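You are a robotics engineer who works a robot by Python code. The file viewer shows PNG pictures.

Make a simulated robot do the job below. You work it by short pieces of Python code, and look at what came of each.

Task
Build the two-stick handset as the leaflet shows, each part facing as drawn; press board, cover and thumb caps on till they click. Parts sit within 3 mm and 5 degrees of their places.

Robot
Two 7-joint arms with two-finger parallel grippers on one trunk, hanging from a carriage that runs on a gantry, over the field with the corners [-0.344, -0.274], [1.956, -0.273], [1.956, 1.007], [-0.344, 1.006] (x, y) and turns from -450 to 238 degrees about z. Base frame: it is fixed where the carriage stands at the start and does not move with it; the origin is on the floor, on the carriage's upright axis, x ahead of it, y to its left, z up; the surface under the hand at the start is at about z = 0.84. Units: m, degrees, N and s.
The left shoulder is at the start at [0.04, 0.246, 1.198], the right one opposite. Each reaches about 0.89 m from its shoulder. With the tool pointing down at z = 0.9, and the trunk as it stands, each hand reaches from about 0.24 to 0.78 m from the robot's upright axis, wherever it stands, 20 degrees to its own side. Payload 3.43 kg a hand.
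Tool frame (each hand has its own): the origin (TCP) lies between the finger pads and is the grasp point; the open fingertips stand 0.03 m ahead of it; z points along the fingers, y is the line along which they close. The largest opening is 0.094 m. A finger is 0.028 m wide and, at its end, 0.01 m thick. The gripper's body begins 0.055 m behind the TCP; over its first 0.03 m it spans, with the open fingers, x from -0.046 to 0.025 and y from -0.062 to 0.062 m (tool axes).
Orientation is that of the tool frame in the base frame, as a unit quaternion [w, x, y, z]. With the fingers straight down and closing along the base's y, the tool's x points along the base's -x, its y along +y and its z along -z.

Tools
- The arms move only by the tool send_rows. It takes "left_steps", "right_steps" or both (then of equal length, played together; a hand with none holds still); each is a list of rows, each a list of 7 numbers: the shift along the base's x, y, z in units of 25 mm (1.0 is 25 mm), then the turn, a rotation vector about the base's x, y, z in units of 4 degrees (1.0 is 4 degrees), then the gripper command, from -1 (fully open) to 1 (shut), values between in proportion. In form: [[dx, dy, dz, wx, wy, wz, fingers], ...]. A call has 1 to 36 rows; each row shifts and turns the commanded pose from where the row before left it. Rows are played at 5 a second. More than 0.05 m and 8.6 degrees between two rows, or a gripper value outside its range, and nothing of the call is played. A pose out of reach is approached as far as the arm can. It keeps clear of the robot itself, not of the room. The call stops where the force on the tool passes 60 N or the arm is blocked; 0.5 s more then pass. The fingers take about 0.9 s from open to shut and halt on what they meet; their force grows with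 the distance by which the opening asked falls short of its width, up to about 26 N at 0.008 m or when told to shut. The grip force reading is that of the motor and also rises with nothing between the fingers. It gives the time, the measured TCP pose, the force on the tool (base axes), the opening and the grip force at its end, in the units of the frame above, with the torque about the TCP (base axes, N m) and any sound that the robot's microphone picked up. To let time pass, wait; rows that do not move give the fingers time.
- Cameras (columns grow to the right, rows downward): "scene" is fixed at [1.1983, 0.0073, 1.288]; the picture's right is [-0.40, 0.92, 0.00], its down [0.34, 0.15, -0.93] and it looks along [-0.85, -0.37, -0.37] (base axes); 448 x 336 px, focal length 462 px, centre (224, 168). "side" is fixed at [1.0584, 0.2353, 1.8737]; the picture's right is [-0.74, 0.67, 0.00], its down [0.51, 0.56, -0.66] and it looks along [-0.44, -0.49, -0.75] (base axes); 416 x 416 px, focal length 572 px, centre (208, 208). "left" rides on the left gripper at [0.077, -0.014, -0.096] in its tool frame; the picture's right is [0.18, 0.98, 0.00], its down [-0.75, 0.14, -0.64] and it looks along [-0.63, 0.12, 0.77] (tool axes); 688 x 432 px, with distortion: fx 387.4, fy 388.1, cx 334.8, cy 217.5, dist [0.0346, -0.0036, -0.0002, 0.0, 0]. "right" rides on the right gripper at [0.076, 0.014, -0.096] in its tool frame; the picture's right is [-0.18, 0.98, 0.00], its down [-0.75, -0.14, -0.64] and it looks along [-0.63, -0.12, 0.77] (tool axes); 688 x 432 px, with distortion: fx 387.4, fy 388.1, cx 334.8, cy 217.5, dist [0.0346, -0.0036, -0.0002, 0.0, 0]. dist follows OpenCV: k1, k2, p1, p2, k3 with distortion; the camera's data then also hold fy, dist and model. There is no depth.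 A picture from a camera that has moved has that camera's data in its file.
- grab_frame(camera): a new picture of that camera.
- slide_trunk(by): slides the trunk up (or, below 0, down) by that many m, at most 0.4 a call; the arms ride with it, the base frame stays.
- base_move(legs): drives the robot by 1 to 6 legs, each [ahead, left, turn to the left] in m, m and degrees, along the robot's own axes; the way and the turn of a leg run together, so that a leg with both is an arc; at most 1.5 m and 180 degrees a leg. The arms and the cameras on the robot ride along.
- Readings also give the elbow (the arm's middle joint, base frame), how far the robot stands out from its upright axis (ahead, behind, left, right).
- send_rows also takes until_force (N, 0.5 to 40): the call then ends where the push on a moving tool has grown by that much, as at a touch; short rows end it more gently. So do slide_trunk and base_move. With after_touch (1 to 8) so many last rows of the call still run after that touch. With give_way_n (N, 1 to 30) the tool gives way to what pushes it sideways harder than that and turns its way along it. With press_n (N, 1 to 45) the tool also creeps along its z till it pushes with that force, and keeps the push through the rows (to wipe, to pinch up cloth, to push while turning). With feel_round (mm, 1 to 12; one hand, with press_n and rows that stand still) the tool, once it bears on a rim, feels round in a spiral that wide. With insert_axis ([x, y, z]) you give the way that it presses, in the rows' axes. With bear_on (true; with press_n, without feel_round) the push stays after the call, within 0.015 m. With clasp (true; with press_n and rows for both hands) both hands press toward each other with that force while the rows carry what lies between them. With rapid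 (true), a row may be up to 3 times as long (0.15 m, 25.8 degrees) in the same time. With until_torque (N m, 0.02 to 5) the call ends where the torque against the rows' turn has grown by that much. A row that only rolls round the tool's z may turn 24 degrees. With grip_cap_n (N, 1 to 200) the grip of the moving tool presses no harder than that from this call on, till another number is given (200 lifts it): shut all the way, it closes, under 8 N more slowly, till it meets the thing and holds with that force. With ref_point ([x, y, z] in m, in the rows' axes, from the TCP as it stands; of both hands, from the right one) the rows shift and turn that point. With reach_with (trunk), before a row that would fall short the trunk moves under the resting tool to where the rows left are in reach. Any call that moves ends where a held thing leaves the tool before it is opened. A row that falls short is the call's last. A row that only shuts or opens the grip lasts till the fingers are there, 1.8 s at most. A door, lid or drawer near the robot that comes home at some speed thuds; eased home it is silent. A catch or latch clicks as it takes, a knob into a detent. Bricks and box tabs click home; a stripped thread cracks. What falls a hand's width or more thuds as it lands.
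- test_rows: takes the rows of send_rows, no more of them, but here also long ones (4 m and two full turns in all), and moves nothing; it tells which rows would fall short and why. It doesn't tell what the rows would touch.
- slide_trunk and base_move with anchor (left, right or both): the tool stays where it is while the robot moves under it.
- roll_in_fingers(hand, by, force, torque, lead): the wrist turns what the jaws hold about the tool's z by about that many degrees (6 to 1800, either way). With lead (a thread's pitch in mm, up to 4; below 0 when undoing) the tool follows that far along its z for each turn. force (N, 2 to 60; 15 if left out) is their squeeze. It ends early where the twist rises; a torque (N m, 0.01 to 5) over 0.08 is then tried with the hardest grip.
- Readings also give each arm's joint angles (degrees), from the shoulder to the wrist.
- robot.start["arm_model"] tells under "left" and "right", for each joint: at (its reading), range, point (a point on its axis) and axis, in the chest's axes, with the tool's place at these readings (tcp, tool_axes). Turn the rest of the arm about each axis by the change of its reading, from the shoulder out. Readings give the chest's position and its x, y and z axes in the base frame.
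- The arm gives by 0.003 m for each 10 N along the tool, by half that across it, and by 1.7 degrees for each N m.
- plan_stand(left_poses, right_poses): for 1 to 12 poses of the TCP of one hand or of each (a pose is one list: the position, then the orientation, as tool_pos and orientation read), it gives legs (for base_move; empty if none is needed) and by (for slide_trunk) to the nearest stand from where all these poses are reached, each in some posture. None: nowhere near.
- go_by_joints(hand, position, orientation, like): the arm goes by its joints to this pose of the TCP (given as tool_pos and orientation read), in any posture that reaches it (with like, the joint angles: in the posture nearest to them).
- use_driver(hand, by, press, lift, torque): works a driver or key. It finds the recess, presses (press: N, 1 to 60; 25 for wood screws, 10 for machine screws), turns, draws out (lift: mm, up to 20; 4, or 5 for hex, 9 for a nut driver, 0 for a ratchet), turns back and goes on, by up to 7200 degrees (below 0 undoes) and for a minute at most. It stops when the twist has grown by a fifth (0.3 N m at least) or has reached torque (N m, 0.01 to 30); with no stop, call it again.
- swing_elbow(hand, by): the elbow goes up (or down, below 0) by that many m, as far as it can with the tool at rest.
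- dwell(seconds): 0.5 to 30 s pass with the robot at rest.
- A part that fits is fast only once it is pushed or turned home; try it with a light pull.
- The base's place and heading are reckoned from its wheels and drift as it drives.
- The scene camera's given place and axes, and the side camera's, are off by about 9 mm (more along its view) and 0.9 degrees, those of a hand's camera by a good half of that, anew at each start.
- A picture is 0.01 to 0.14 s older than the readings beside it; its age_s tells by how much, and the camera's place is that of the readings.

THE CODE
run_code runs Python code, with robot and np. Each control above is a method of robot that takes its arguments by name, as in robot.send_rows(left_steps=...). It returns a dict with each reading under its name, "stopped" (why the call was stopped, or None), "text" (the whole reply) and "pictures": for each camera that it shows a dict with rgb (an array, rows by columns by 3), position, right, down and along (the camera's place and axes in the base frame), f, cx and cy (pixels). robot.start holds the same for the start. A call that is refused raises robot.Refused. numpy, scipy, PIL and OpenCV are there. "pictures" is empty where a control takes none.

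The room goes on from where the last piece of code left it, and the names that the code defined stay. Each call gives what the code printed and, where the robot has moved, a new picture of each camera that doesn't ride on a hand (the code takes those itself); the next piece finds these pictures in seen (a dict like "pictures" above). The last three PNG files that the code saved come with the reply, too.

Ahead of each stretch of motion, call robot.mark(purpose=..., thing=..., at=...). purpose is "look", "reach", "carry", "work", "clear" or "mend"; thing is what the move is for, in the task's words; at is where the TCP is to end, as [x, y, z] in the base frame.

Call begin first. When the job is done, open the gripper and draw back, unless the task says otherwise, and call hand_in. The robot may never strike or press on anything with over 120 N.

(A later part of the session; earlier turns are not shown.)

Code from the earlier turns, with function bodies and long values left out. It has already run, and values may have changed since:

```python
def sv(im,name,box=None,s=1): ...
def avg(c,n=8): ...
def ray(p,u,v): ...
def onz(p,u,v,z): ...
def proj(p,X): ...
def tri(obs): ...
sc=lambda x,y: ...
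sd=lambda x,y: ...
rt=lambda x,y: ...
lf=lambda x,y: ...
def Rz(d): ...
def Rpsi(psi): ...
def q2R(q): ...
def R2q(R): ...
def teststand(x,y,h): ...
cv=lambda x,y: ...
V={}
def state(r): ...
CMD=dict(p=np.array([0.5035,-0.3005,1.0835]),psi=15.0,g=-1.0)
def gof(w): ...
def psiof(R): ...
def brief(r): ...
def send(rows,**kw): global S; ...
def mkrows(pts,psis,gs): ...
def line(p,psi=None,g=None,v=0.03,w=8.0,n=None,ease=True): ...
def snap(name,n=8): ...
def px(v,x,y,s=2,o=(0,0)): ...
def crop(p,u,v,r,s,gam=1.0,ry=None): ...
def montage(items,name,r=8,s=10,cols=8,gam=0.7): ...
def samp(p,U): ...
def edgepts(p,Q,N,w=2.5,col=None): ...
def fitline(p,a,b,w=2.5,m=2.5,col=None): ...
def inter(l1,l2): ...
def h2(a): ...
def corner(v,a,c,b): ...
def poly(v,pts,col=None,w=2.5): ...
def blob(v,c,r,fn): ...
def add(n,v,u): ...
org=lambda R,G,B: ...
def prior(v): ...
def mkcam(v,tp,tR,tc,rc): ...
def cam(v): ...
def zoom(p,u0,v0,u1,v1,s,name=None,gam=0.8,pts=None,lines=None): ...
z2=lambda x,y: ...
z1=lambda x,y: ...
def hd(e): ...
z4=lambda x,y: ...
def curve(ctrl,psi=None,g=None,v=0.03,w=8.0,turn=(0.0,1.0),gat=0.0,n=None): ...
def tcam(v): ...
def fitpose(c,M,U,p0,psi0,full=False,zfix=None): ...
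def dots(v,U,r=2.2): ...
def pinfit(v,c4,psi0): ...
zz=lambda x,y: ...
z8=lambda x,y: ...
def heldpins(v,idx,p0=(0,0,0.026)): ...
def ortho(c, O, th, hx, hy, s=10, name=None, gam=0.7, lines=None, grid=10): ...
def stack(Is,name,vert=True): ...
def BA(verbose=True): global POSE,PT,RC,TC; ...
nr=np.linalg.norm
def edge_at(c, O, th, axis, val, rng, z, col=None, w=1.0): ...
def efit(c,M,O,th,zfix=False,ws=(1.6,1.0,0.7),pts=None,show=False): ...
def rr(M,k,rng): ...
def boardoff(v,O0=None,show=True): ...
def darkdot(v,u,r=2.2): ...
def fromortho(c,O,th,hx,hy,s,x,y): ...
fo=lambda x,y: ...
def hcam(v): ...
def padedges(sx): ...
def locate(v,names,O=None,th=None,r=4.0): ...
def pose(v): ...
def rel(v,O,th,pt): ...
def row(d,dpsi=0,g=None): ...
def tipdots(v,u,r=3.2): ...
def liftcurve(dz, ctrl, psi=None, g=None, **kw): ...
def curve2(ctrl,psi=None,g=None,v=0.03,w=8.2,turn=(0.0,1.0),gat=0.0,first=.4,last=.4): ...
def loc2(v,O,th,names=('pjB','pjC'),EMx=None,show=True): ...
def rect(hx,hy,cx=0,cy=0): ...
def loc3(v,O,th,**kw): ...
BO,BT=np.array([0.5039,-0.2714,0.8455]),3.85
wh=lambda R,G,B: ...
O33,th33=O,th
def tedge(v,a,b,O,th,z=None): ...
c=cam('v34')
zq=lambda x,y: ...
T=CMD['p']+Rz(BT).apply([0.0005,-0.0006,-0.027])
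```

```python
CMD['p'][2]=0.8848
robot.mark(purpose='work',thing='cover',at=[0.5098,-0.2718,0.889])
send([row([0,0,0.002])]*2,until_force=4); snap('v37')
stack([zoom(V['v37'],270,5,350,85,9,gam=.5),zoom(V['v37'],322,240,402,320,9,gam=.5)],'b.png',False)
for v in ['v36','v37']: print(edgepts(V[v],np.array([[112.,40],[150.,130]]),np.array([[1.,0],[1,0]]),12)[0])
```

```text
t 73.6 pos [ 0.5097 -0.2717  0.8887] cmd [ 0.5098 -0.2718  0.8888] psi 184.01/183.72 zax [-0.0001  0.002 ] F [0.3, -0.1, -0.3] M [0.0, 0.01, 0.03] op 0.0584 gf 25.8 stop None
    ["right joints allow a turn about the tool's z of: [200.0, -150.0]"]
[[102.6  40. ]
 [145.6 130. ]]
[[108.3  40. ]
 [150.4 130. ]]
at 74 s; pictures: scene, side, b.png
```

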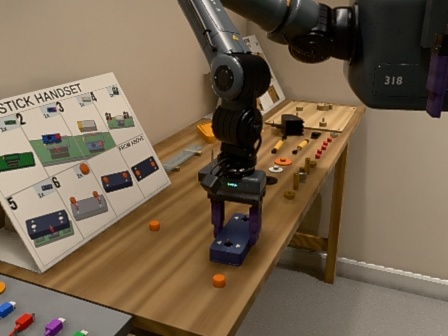

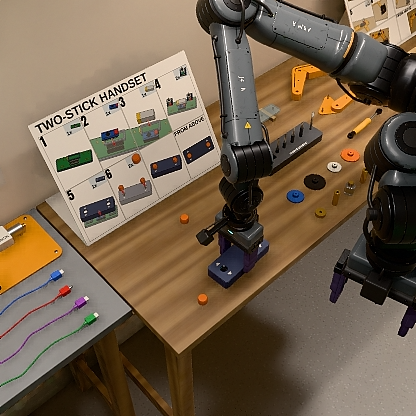

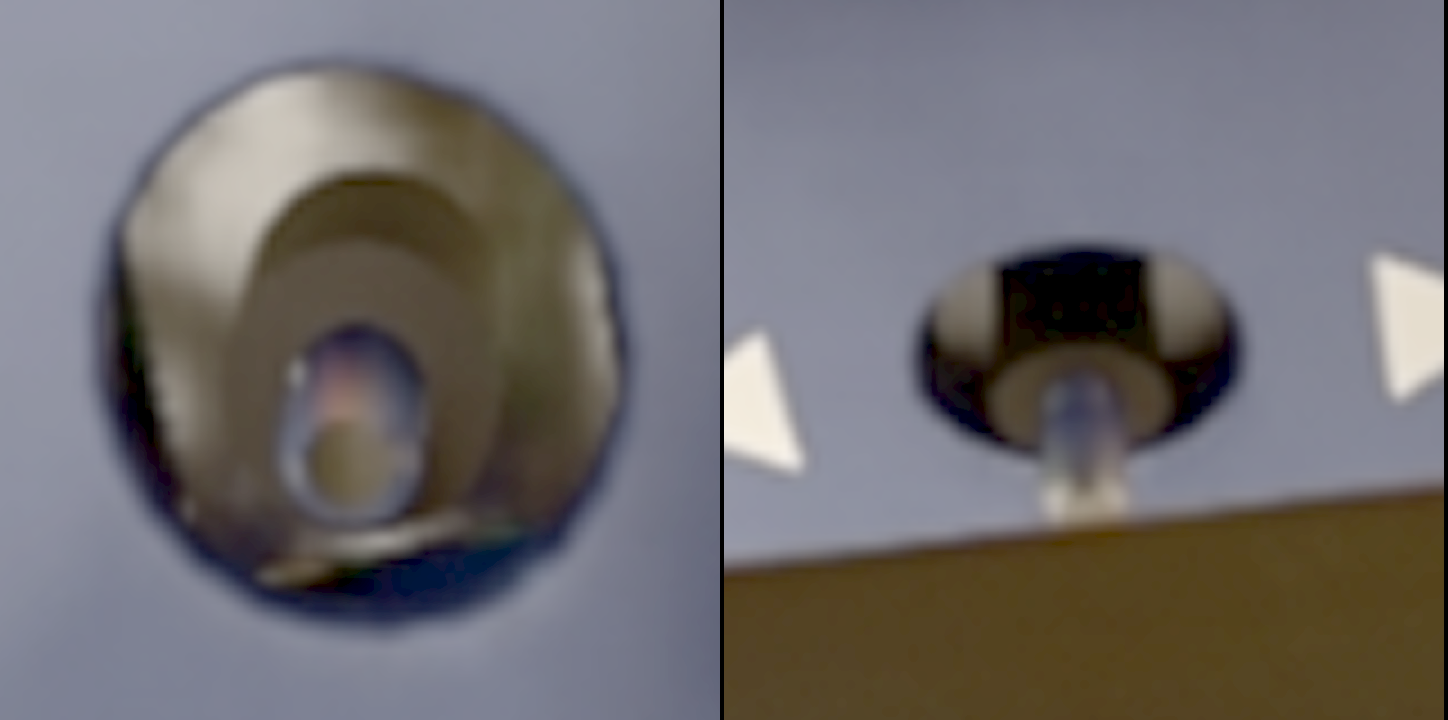

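```python
robot.mark(purpose='clear',thing='cover',at=[0.5098,-0.2718,0.8845])
send([row([0,0,-0.0022])]*2+[row([0,0,0],g=gof(0.072))]); snap('v38')
cB=PT['capB']
robot.mark(purpose='reach',thing='first thumb cap',at=[cB[0],cB[1],0.872])
p=CMD['p']
send(liftcurve(0.018,[[p[0],p[1],0.94],[cB[0]-0.01,cB[1],0.94],[cB[0],cB[1],0.898]],None,gof(0.036),gat=0.35,v=0.025)); sv(snap('v39'),'a.png',None,2)
ortho(cam('v39'),[cB[0],cB[1],0.851],BT,25,25,16,'b.png',grid=5); print(prior('v39')[0])
```

```text
t 74.7 pos [ 0.5088 -0.2719  0.8844] cmd [ 0.5098 -0.2718  0.8844] psi 184.01/183.72 zax [-0.0001  0.002 ] F [0.3, 0.2, -0.1] M [0.03, 0.02, 0.0] op 0.072 gf 0.0 stop None
    ["right joints allow a turn about the tool's z of: [200.0, -150.0]"]
t 77.0 pos [ 0.6291 -0.2529  0.899 ] cmd [ 0.6289 -0.2536  0.898 ] psi 184.01/183.72 zax [-0.0001  0.002 ] F [0.1, 0.0, -0.1] M [0.0, 0.0, -0.03] op 0.0363 gf 0.0 stop None
    ["right joints allow a turn about the tool's z of: [210.0, -150.0]"]
[ 0.6285 -0.2537  0.8982]
at 77 s; pictures: scene, side, a.png, b.png
```

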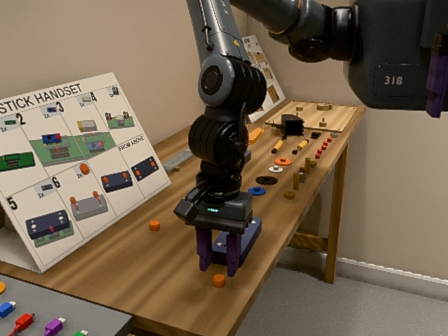

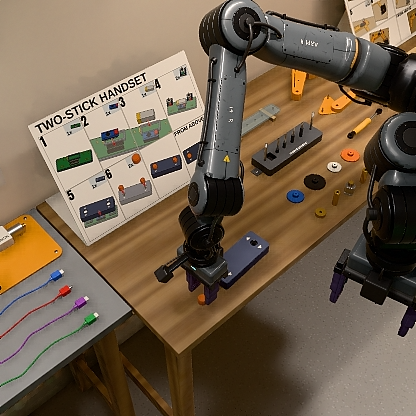

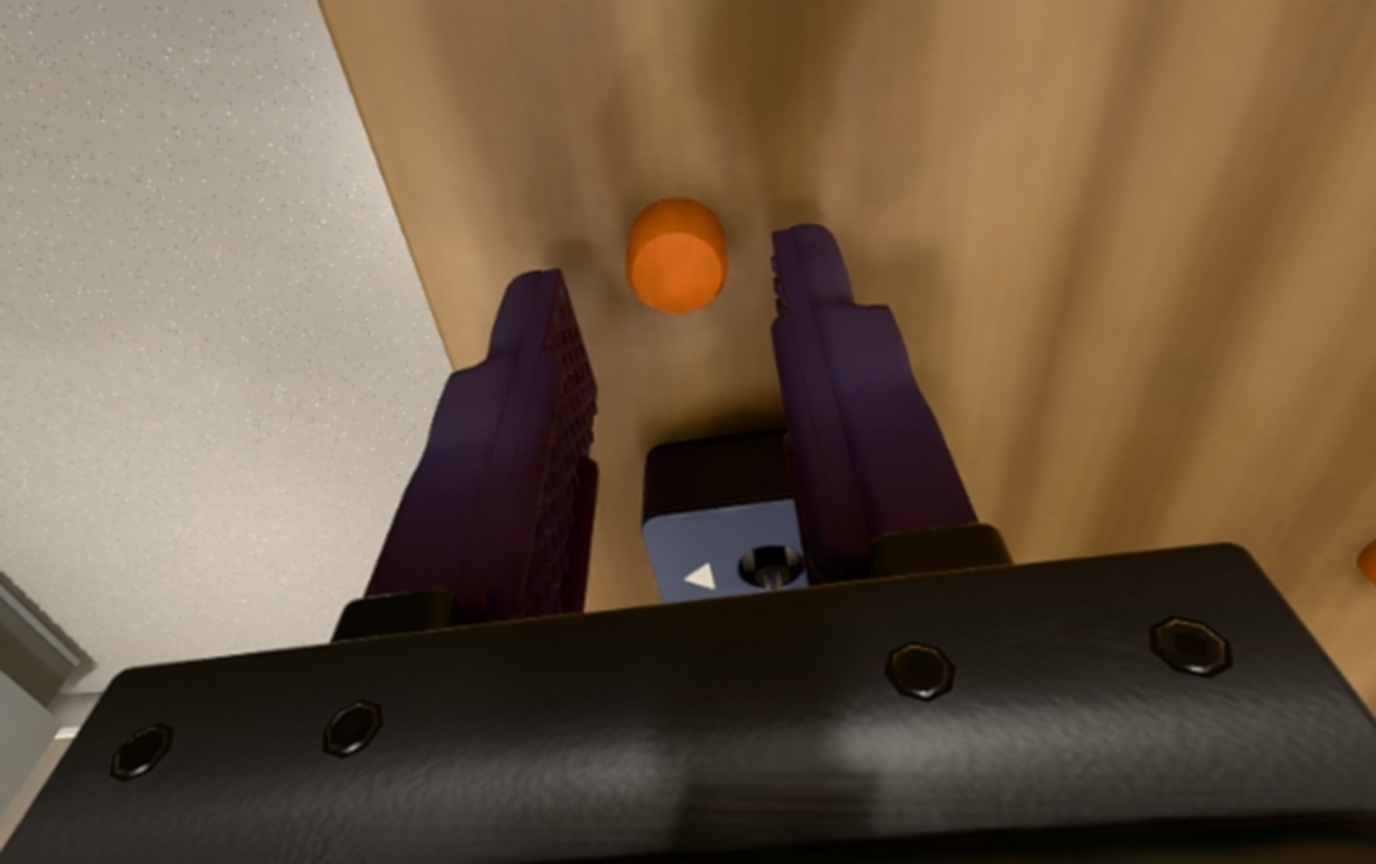

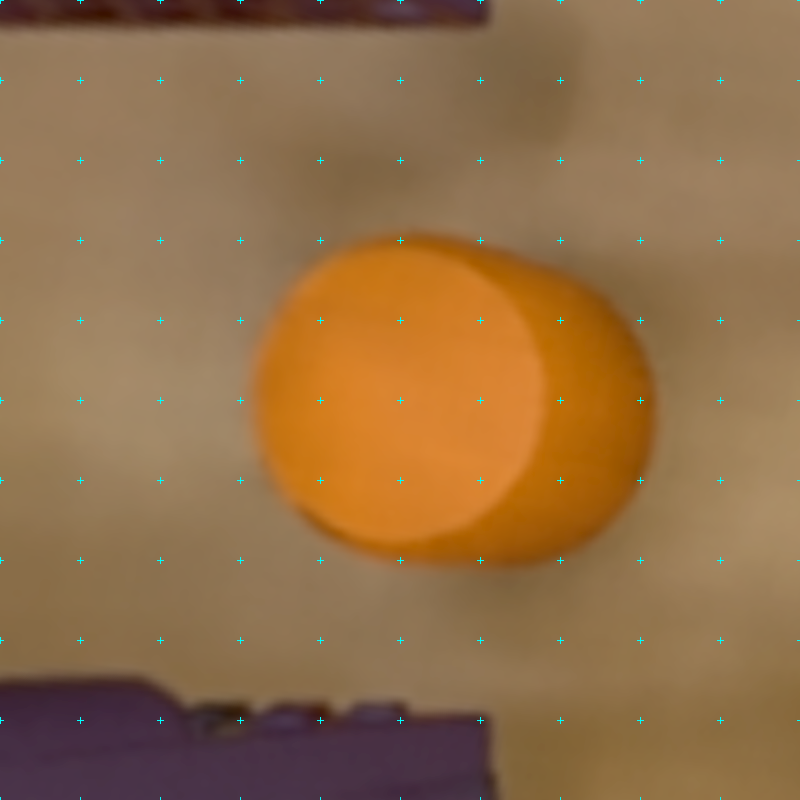

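```python
send(line([cB[0],cB[1]+0.0003,0.8718],v=0.011)); snap('v40')
u=blob('v40',(665,320),45,org); X=onz(hcam('v40'),*u,-0.027); print(X); assert nr(X[:2])<0.004
send([row([0,0,0],g=1)]); sv(snap('v41'),'a.png',None,2)
stack([ortho(hcam(v),[0,0,-0.0205],-90,22,22,16,grid=5) for v in ['v40','v41']],'b.png',False)
stack([ortho(cam(v),[cB[0],cB[1],0.8515],BT,18,18,10,grid=5) for v in ['v16','v19','v26','v39']],'c.png',False)
```

```text
t 78.3 pos [ 0.6285 -0.2529  0.8724] cmd [ 0.6289 -0.2533  0.8718] psi 184.01/183.72 zax [0.0019 0.0021] F [-0.6, -0.3, -0.6] M [0.01, -0.03, 0.0] op 0.0363 gf 0.0 stop None
    ["right joints allow a turn about the tool's z of: [200.0, -150.0]"]
[-0.0002 -0.0016 -0.027 ]
t 79.1 pos [ 0.6285 -0.2529  0.8723] cmd [ 0.6289 -0.2533  0.8718] psi 184.01/183.72 zax [-0.0001  0.002 ] F [0.3, -0.3, 0.5] M [-0.01, -0.04, 0.04] op 0.02 gf 26.1 stop None
    ['left_mean force: [-0.04, 0.17, 0.0]', 'right_mean force: [-0.19, -0.21, -0.11]', "right joints allow a turn about the tool's z of: [200.0, -150.0]"]
at 79 s; pictures: scene, side, a.png, b.png, c.png
```

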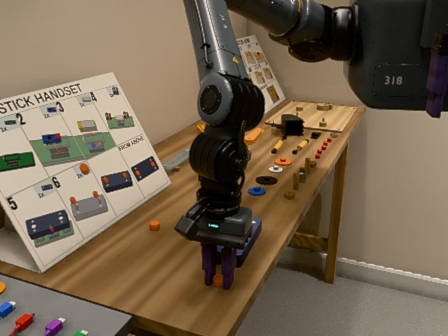

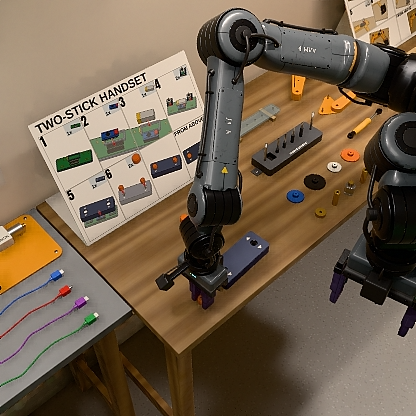

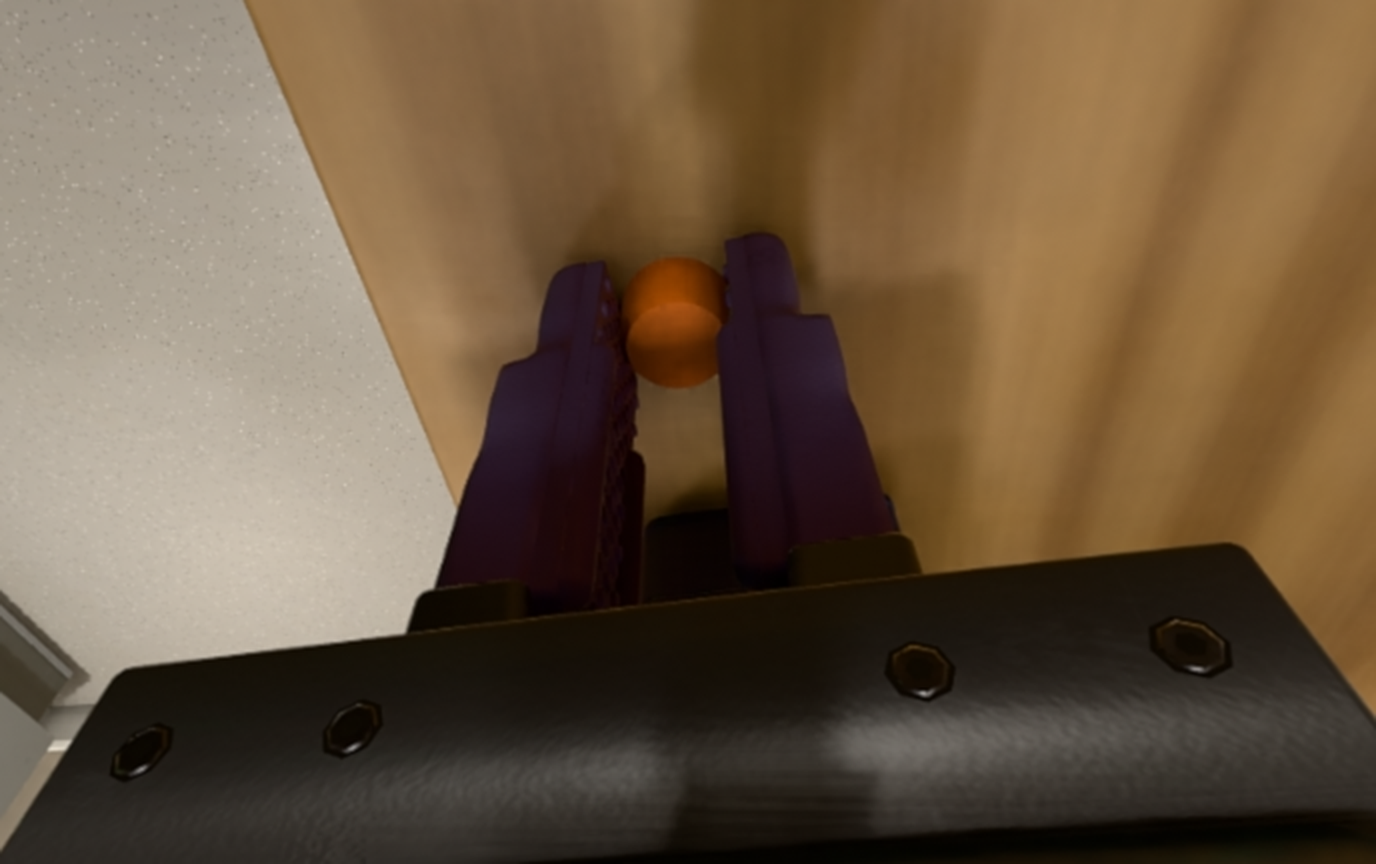

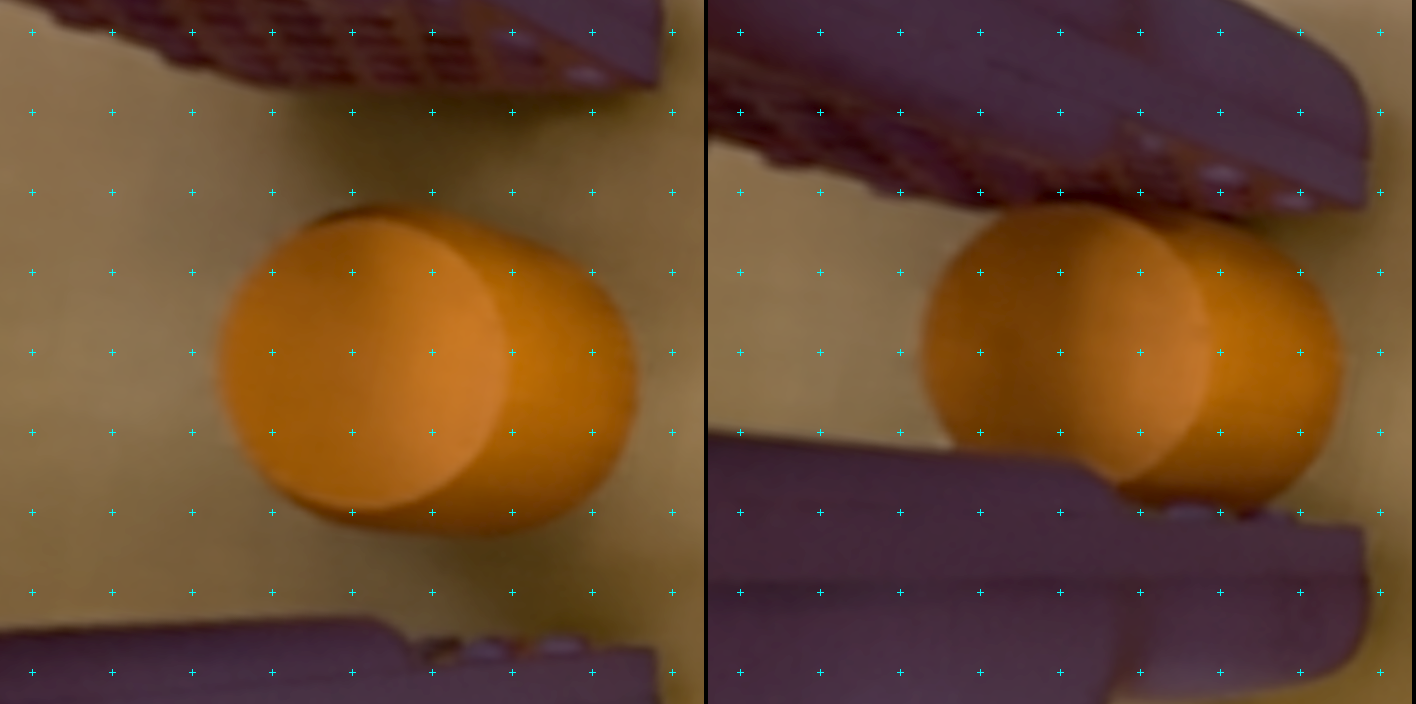

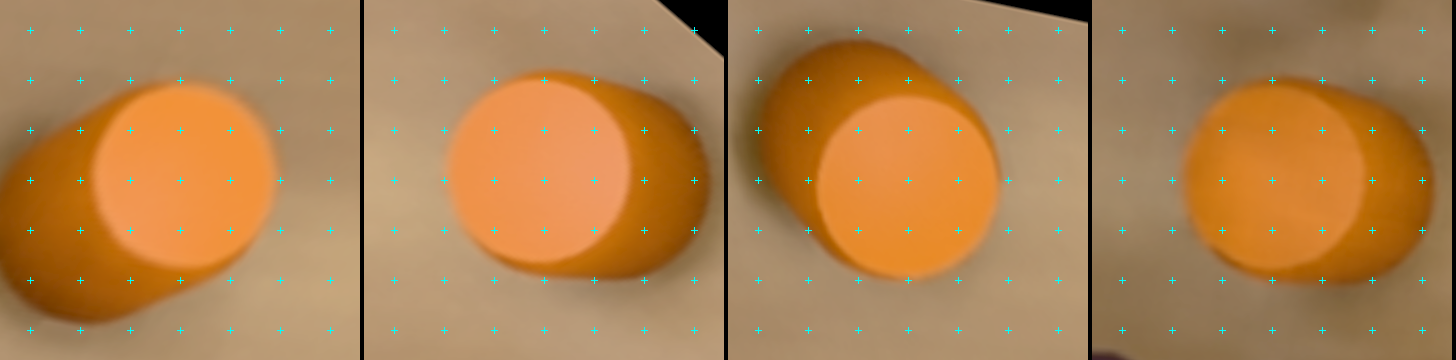

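```python
CO=np.array([0.5039,-0.2722,0.8672]); CT=4.0
T=CO+Rz(CT).apply([0.0493,0,0]); T[2]=0.940
robot.mark(purpose='carry',thing='first thumb cap',at=[T[0],T[1],0.901])
p=CMD['p']
send(curve2([[p[0],p[1],0.95],[T[0]+0.02,T[1],0.955],T],v=0.022)); sv(snap('v42'),'a.png',None,2)
ortho(cam('v42'),CO+Rz(CT).apply([0.05,0,0]),CT,40,36,14,'b.png',grid=10,gam=.6)
```

```text
t 81.1 pos [ 0.5527 -0.2695  0.9396] cmd [ 0.5531 -0.2688  0.94  ] psi 184.01/183.72 zax [0.0019 0.0021] F [-1.2, 0.2, -0.3] M [0.02, 0.02, -0.01] op 0.02 gf 25.6 stop None
    ["right joints allow a turn about the tool's z of: [200.0, -150.0]"]
at 81 s; pictures: scene, side, a.png, b.png
```

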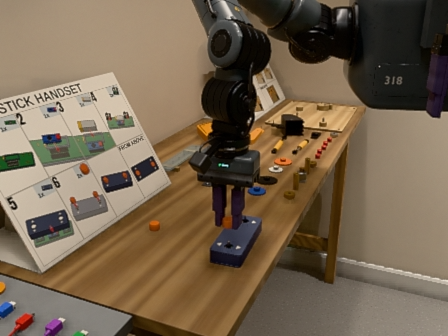

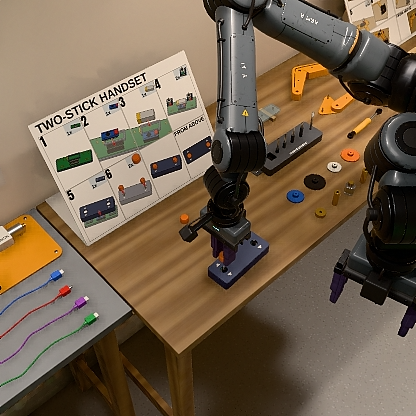

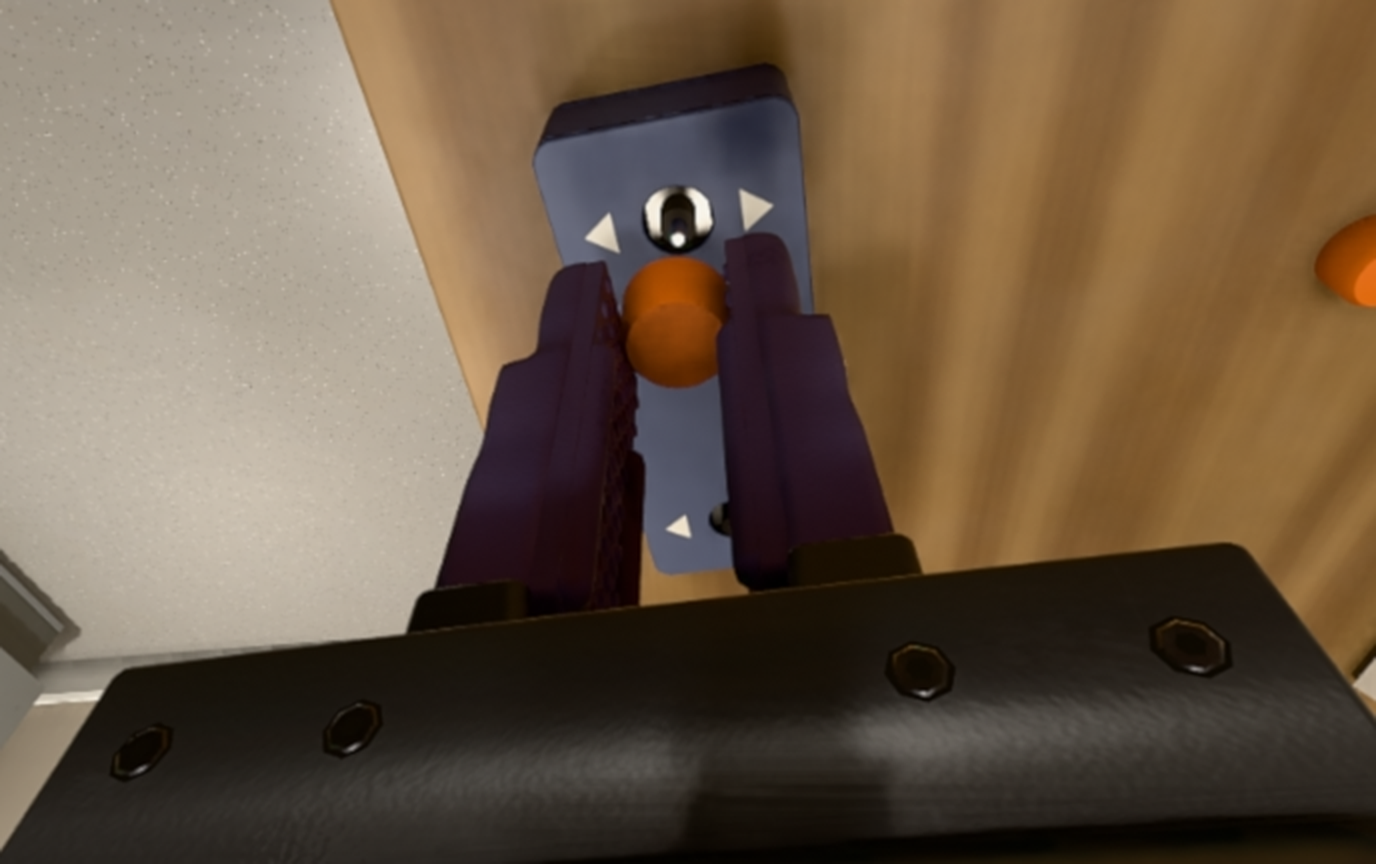

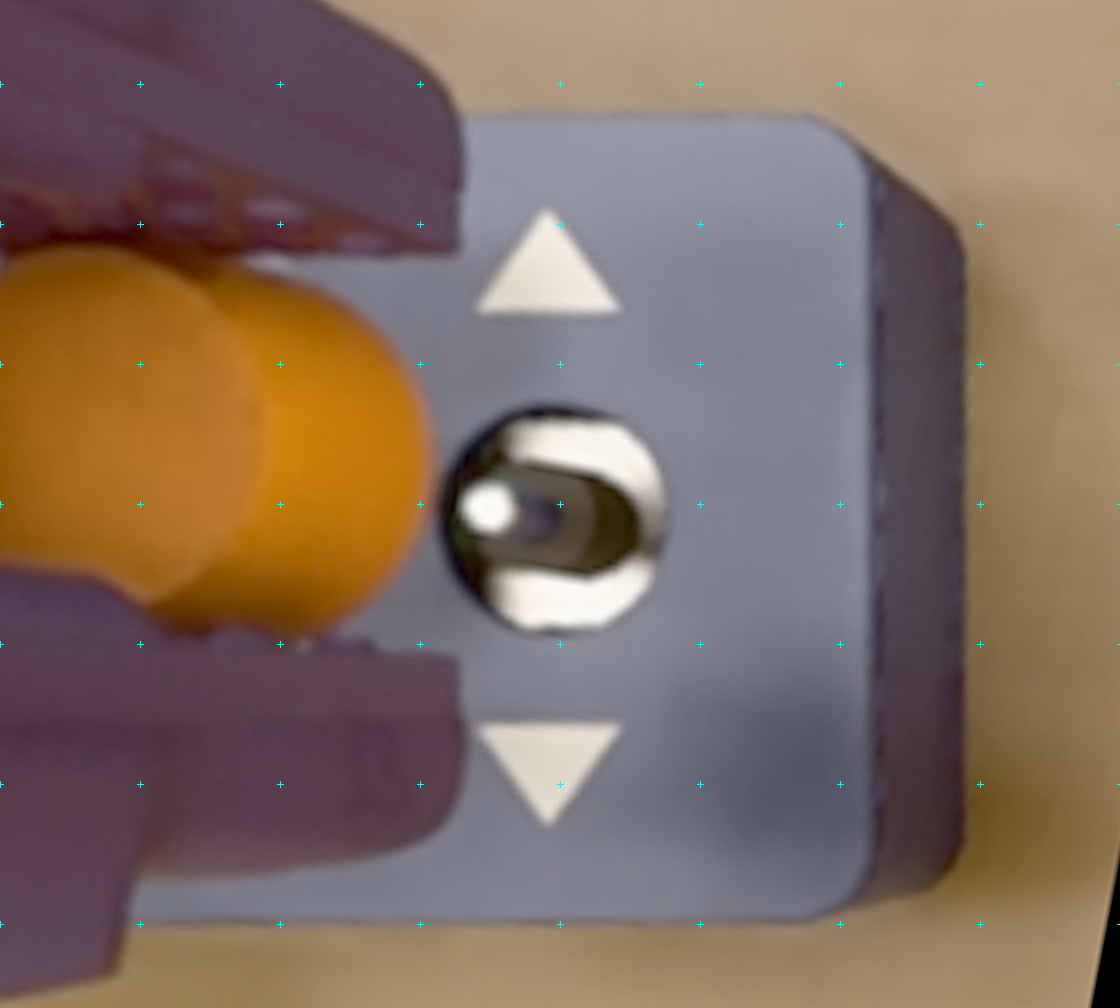

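```python
TRI={'n+':(50,17.42),'n-':(50,-17.42),'f+':(-50,17.42),'f-':(-50,-17.42)}
def tricent(c,X,th):
    g=np.stack(np.meshgrid(np.arange(-7.5,7.51,.1),np.arange(-6.5,6.51,.1)),-1).reshape(-1,2)*1e-3; G=Rz(th).apply(np.c_[g,0*g[:,0]])
    for it in range(4):
        J=samp(c,proj(c,X+G))[:,0]; lo,hi=np.percentile(J,50),np.percentile(J,95); W=np.clip((J-(lo+hi)/2)/(0.4*(hi-lo))+.5,0,1); X=X+(W[:,None]*G).sum(0)/W.sum()
    return proj(c,X)[0]
def coverpose(v,O,th,keys):
    c=cam(v); M=np.array([[*TRI[k],0] for k in keys])*1e-3; U=[tricent(c,X,th) for X in O+Rz(th).apply(M)]
    O2,th2,_,e=fitpose(c,M,U,O,th); print(v,'cover',O2,'%.2f rms %.2f'%(th2,e)); return O2,th2
def localcam(v,O,th):
    c=dict(cam(v)); R=Rz(-th); c['position']=R.apply(c['position']-O)
    for k in ['right','down','along']: c[k]=R.apply(c[k])
    return c
O42,t42=coverpose('v42',CO,CT,['n+','n-','f+']); O38,t38=coverpose('v38',CO,CT,list(TRI))
l42,l38=localcam('v42',O42,t42),localcam('v38',O38,t38)
u42=dots('v42',[fromortho(cam('v42'),CO+Rz(CT).apply([0.05,0,0]),CT,40,36,14,487,509)],5)[0]
stack([ortho(l,[0.05,0,h],0,12,12,20,grid=2,gam=.5) for l,h in [(l38,0.008),(l42,0.008),(l38,0.001)]],'a.png',False)
for h in (0.007,0.008,0.009): print(h,onz(l42,*u42,h),onz(l38,270+350/9,5+463/9,h))
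CE={'e+':('y',28.8,(58,66),0,(1,0,-.5)),'e-':('y',-28.8,(52,66),0,(-1,0,.5)),'ex':('x',72.8,(-20,20),0,(-1,-1,-1)),'eb':('x',73.3,(-20,20),-28,(1,1,0))}
for k,e in CE.items():
    t,m,g,ok=edge_at(cam('v42'),O42,t42,*e,w=1.3); print(k,np.median(m),m.std(),np.degrees(np.polyfit(t,m,1)[0])); CE[k]=(e[0],float(np.median(m)),*e[2:])
ortho(hcam('v42'),[0,0,-0.020],-90,22,22,16,'b.png',grid=5)
```

```text
v42 cover [ 0.5029 -0.2732  0.8666] 4.13 rms 0.13
v38 cover [ 0.5034 -0.2724  0.866 ] 4.04 rms 0.23
0.007 [0.0491 0.0001 0.007 ] [ 0.0496 -0.      0.007 ]
0.008 [ 0.0496 -0.      0.008 ] [ 0.0499 -0.0001  0.008 ]
0.009 [ 0.05   -0.0001  0.009 ] [ 0.0502 -0.0003  0.009 ]
e+ 29.040000000000003 0.040546269865426296 0.04911066815408968
e- -29.3 0.0449725539884592 -0.018708825963457017
ex 72.86 0.10179882121125011 -0.0709503281554738
eb 72.22999999999999 0.07092841461642875 0.27180323602079665
at 81 s; pictures: a.png, b.png
```

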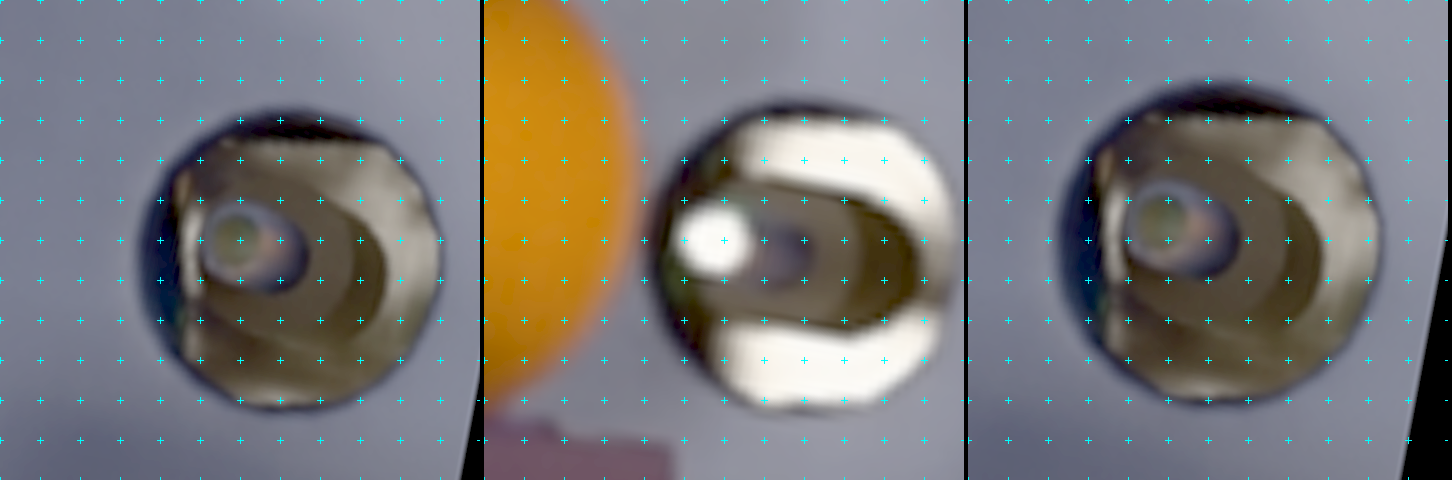

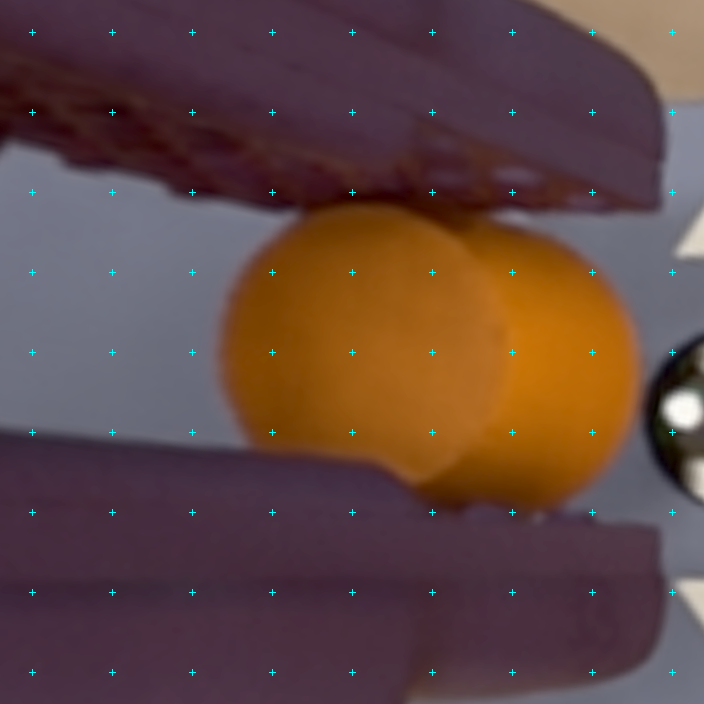

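```python
del CE['eb']
HC=[0.00075,-0.00015,0.0335]; SH=np.array([49.8,-0.05,8.3]); L=rel('v42',O42,t42,HC)
d=Rz(t42).apply((SH+[0,0,3.0]-L)*1e-3); print(d)
send(line(CMD['p']+d,v=0.011)); snap('v43')
def loc4(v,O,th,M):
    O,th=efit(cam(v),M,O,th,ws=(2.5,1.2,0.7),show=True); print('cover',O,th); return O,th
O,th=loc4('v43',O42,t42,CE); L=rel('v43',O,th,HC); print(L-SH)
ortho(cam('v43'),O+Rz(th).apply([0.05,0,0]),th,40,36,12,'b.png',grid=10,gam=.6,lines=[[(0,29.04),(22.86,29.04),(22.86,-29.3),(0,-29.3)]])
```

```text
point in base mm [51.1468 -0.1228 39.684 ] dpsi -0.01 tilt [0.0031 0.0003] tcp [ 0.553  -0.2699  0.9397]
[-0.0013 -0.     -0.0284]
t 82.3 pos [ 0.5517 -0.2679  0.9115] cmd [ 0.5517 -0.2688  0.9116] psi 184.01/183.72 zax [0.0019 0.0021] F [0.5, 0.3, -0.1] M [0.01, -0.01, -0.04] op 0.02 gf 26.1 stop None
    ["right joints allow a turn about the tool's z of: [200.0, -150.0]"]
e+ 0.01(0.04,20)  e- 0.00(0.04,35)  ex -0.00(0.10,100)  
cover [ 0.5026 -0.272   0.8654] 4.0928752935387465
point in base mm [50.1515  0.0383 12.6087] dpsi -0.03 tilt [0.0025 0.0018] tcp [ 0.5518 -0.2686  0.9115]
[0.3515 0.0883 4.3087]
at 82 s; pictures: scene, side, b.png
```

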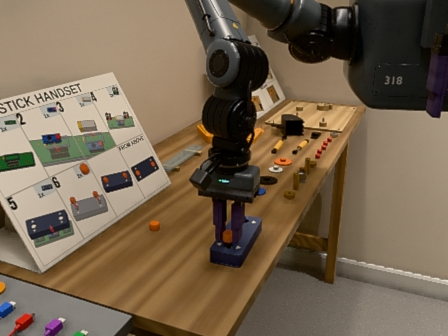

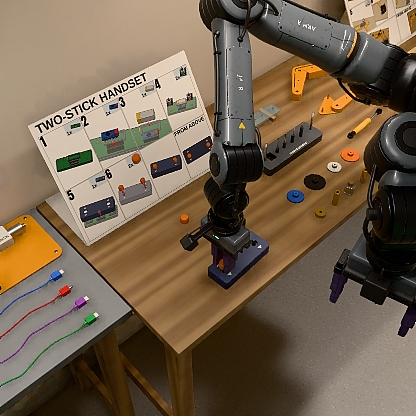

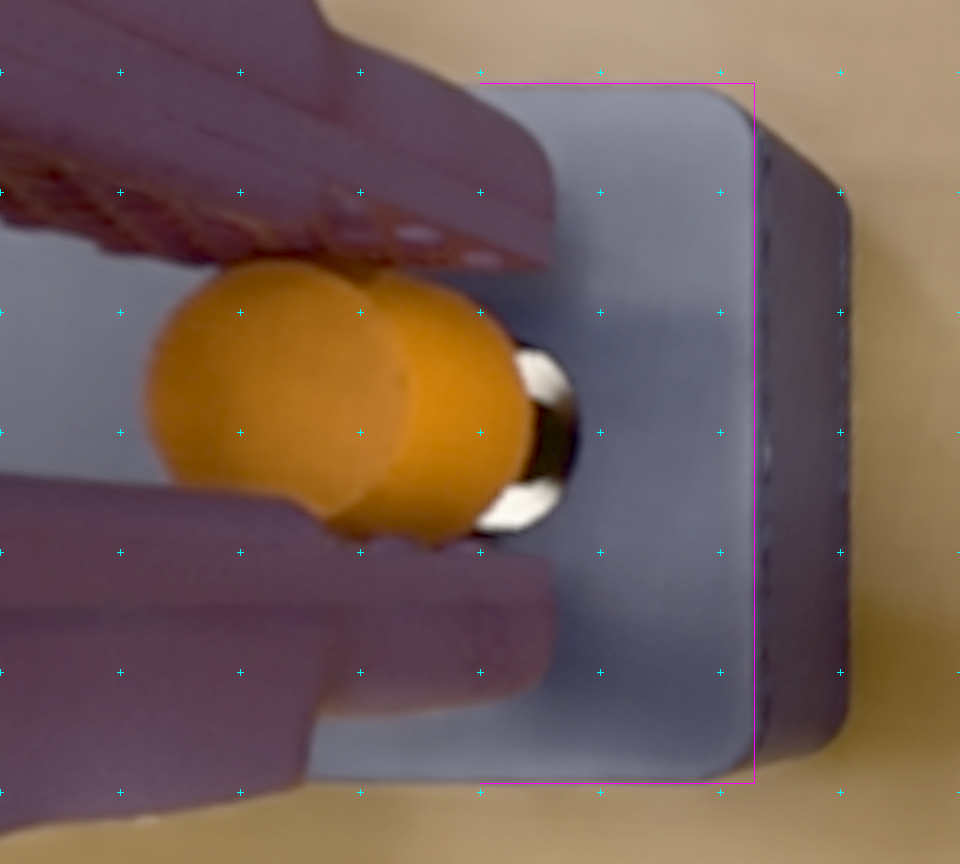

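```python
robot.mark(purpose='work',thing='first thumb cap',at=[0.5516,-0.2688,0.901])
send([row([-0.00015,0,-0.0014])]+[row([0,0,-0.0014])]*11,until_force=11); snap('v44')
O,th=loc4('v44',O42,t42,CE); L=rel('v44',O,th,HC); print(L-SH)
stack([zoom(V['v44'],250,50,430,220,4.5,gam=.6),zoom(avg('scene'),195,205,270,280,10)],'b.png',False)
```

```text
t 85.1 pos [ 0.552  -0.2683  0.9016] cmd [ 0.5516 -0.2688  0.8948] psi 184.01/183.72 zax [-0.0001  0.002 ] F [-0.2, -0.1, 0.8] M [0.0, 0.01, 0.0] op 0.02 gf 26.4 stop stopped in row 12 (right hand): the force on the tool changed by as much as was asked; the commanded pose now lies on the row's line, as far along as the tool got
    ["right joints allow a turn about the tool's z of: [200.0, -150.0]", 'heard: snap', "stopped in row 12 (right hand): the force on the tool changed by as much as was asked; the commanded pose now lies on the row's line, as far along as the tool got"]
e+ -0.00(0.02,20)  e- -0.00(0.03,35)  ex -0.00(0.10,100)  
cover [ 0.5031 -0.2724  0.8656] 4.3149217745382416
point in base mm [49.7813 -0.0803  2.3453] dpsi -0.20 tilt [0.0012 0.0011] tcp [ 0.552  -0.269   0.9014]
[-0.0187 -0.0303 -5.9547]
at 85 s; pictures: scene, side, b.png
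```

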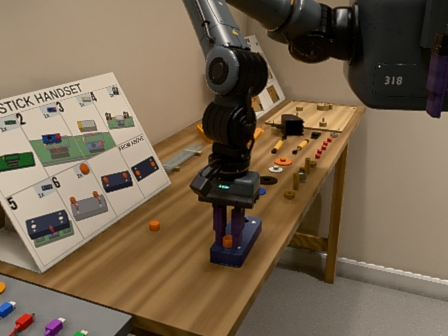

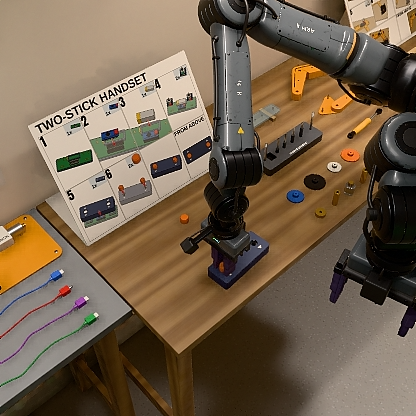

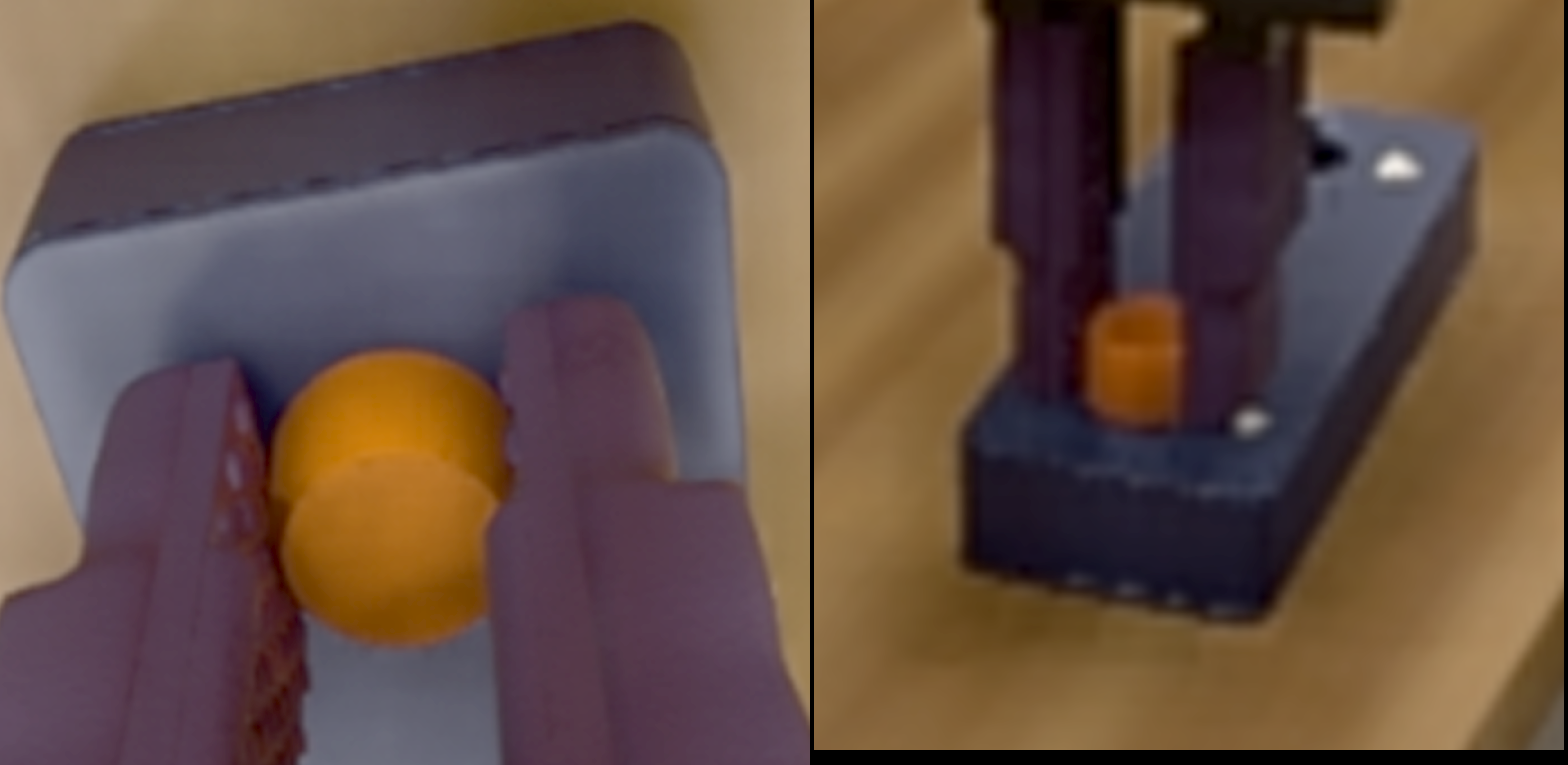

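```python
CMD['p'][2]=0.9014
robot.mark(purpose='clear',thing='first thumb cap',at=[0.5516,-0.2688,0.92])
send([row([0,0,0],g=gof(0.036))])
cA=np.array([0.5102,-0.4483])
robot.mark(purpose='reach',thing='second thumb cap',at=[cA[0],cA[1],0.872])
p=CMD['p']
send(liftcurve(0.015,[[p[0],p[1],0.945],[cA[0],cA[1]+0.015,0.94],[cA[0],cA[1],0.896]],v=0.028)); sv(snap('v45'),'a.png',None,2)
ortho(cam('v45'),[cA[0],cA[1],0.852],CT,25,25,16,'b.png',grid=5); print(prior('v45')[0])
```

```text
t 85.8 pos [ 0.5518 -0.2684  0.9017] cmd [ 0.5516 -0.2688  0.9014] psi 184.01/183.72 zax [-0.0001  0.002 ] F [-0.3, -0.1, -0.3] M [0.0, 0.0, 0.01] op 0.036 gf 0.1 stop None
    ['left_mean force: [0.47, -0.19, 0.03]', 'right_mean force: [0.15, -0.04, 0.35]', "right joints allow a turn about the tool's z of: [200.0, -150.0]"]
t 88.5 pos [ 0.51   -0.4479  0.8966] cmd [ 0.5102 -0.4483  0.896 ] psi 184.01/183.72 zax [-0.0001  0.002 ] F [0.8, 0.5, 0.3] M [0.02, -0.02, 0.02] op 0.036 gf 0.0 stop None
    ["right joints allow a turn about the tool's z of: [230.0, -130.0]"]
[ 0.51   -0.4486  0.8964]
at 88 s; pictures: scene, side, a.png, b.png
```

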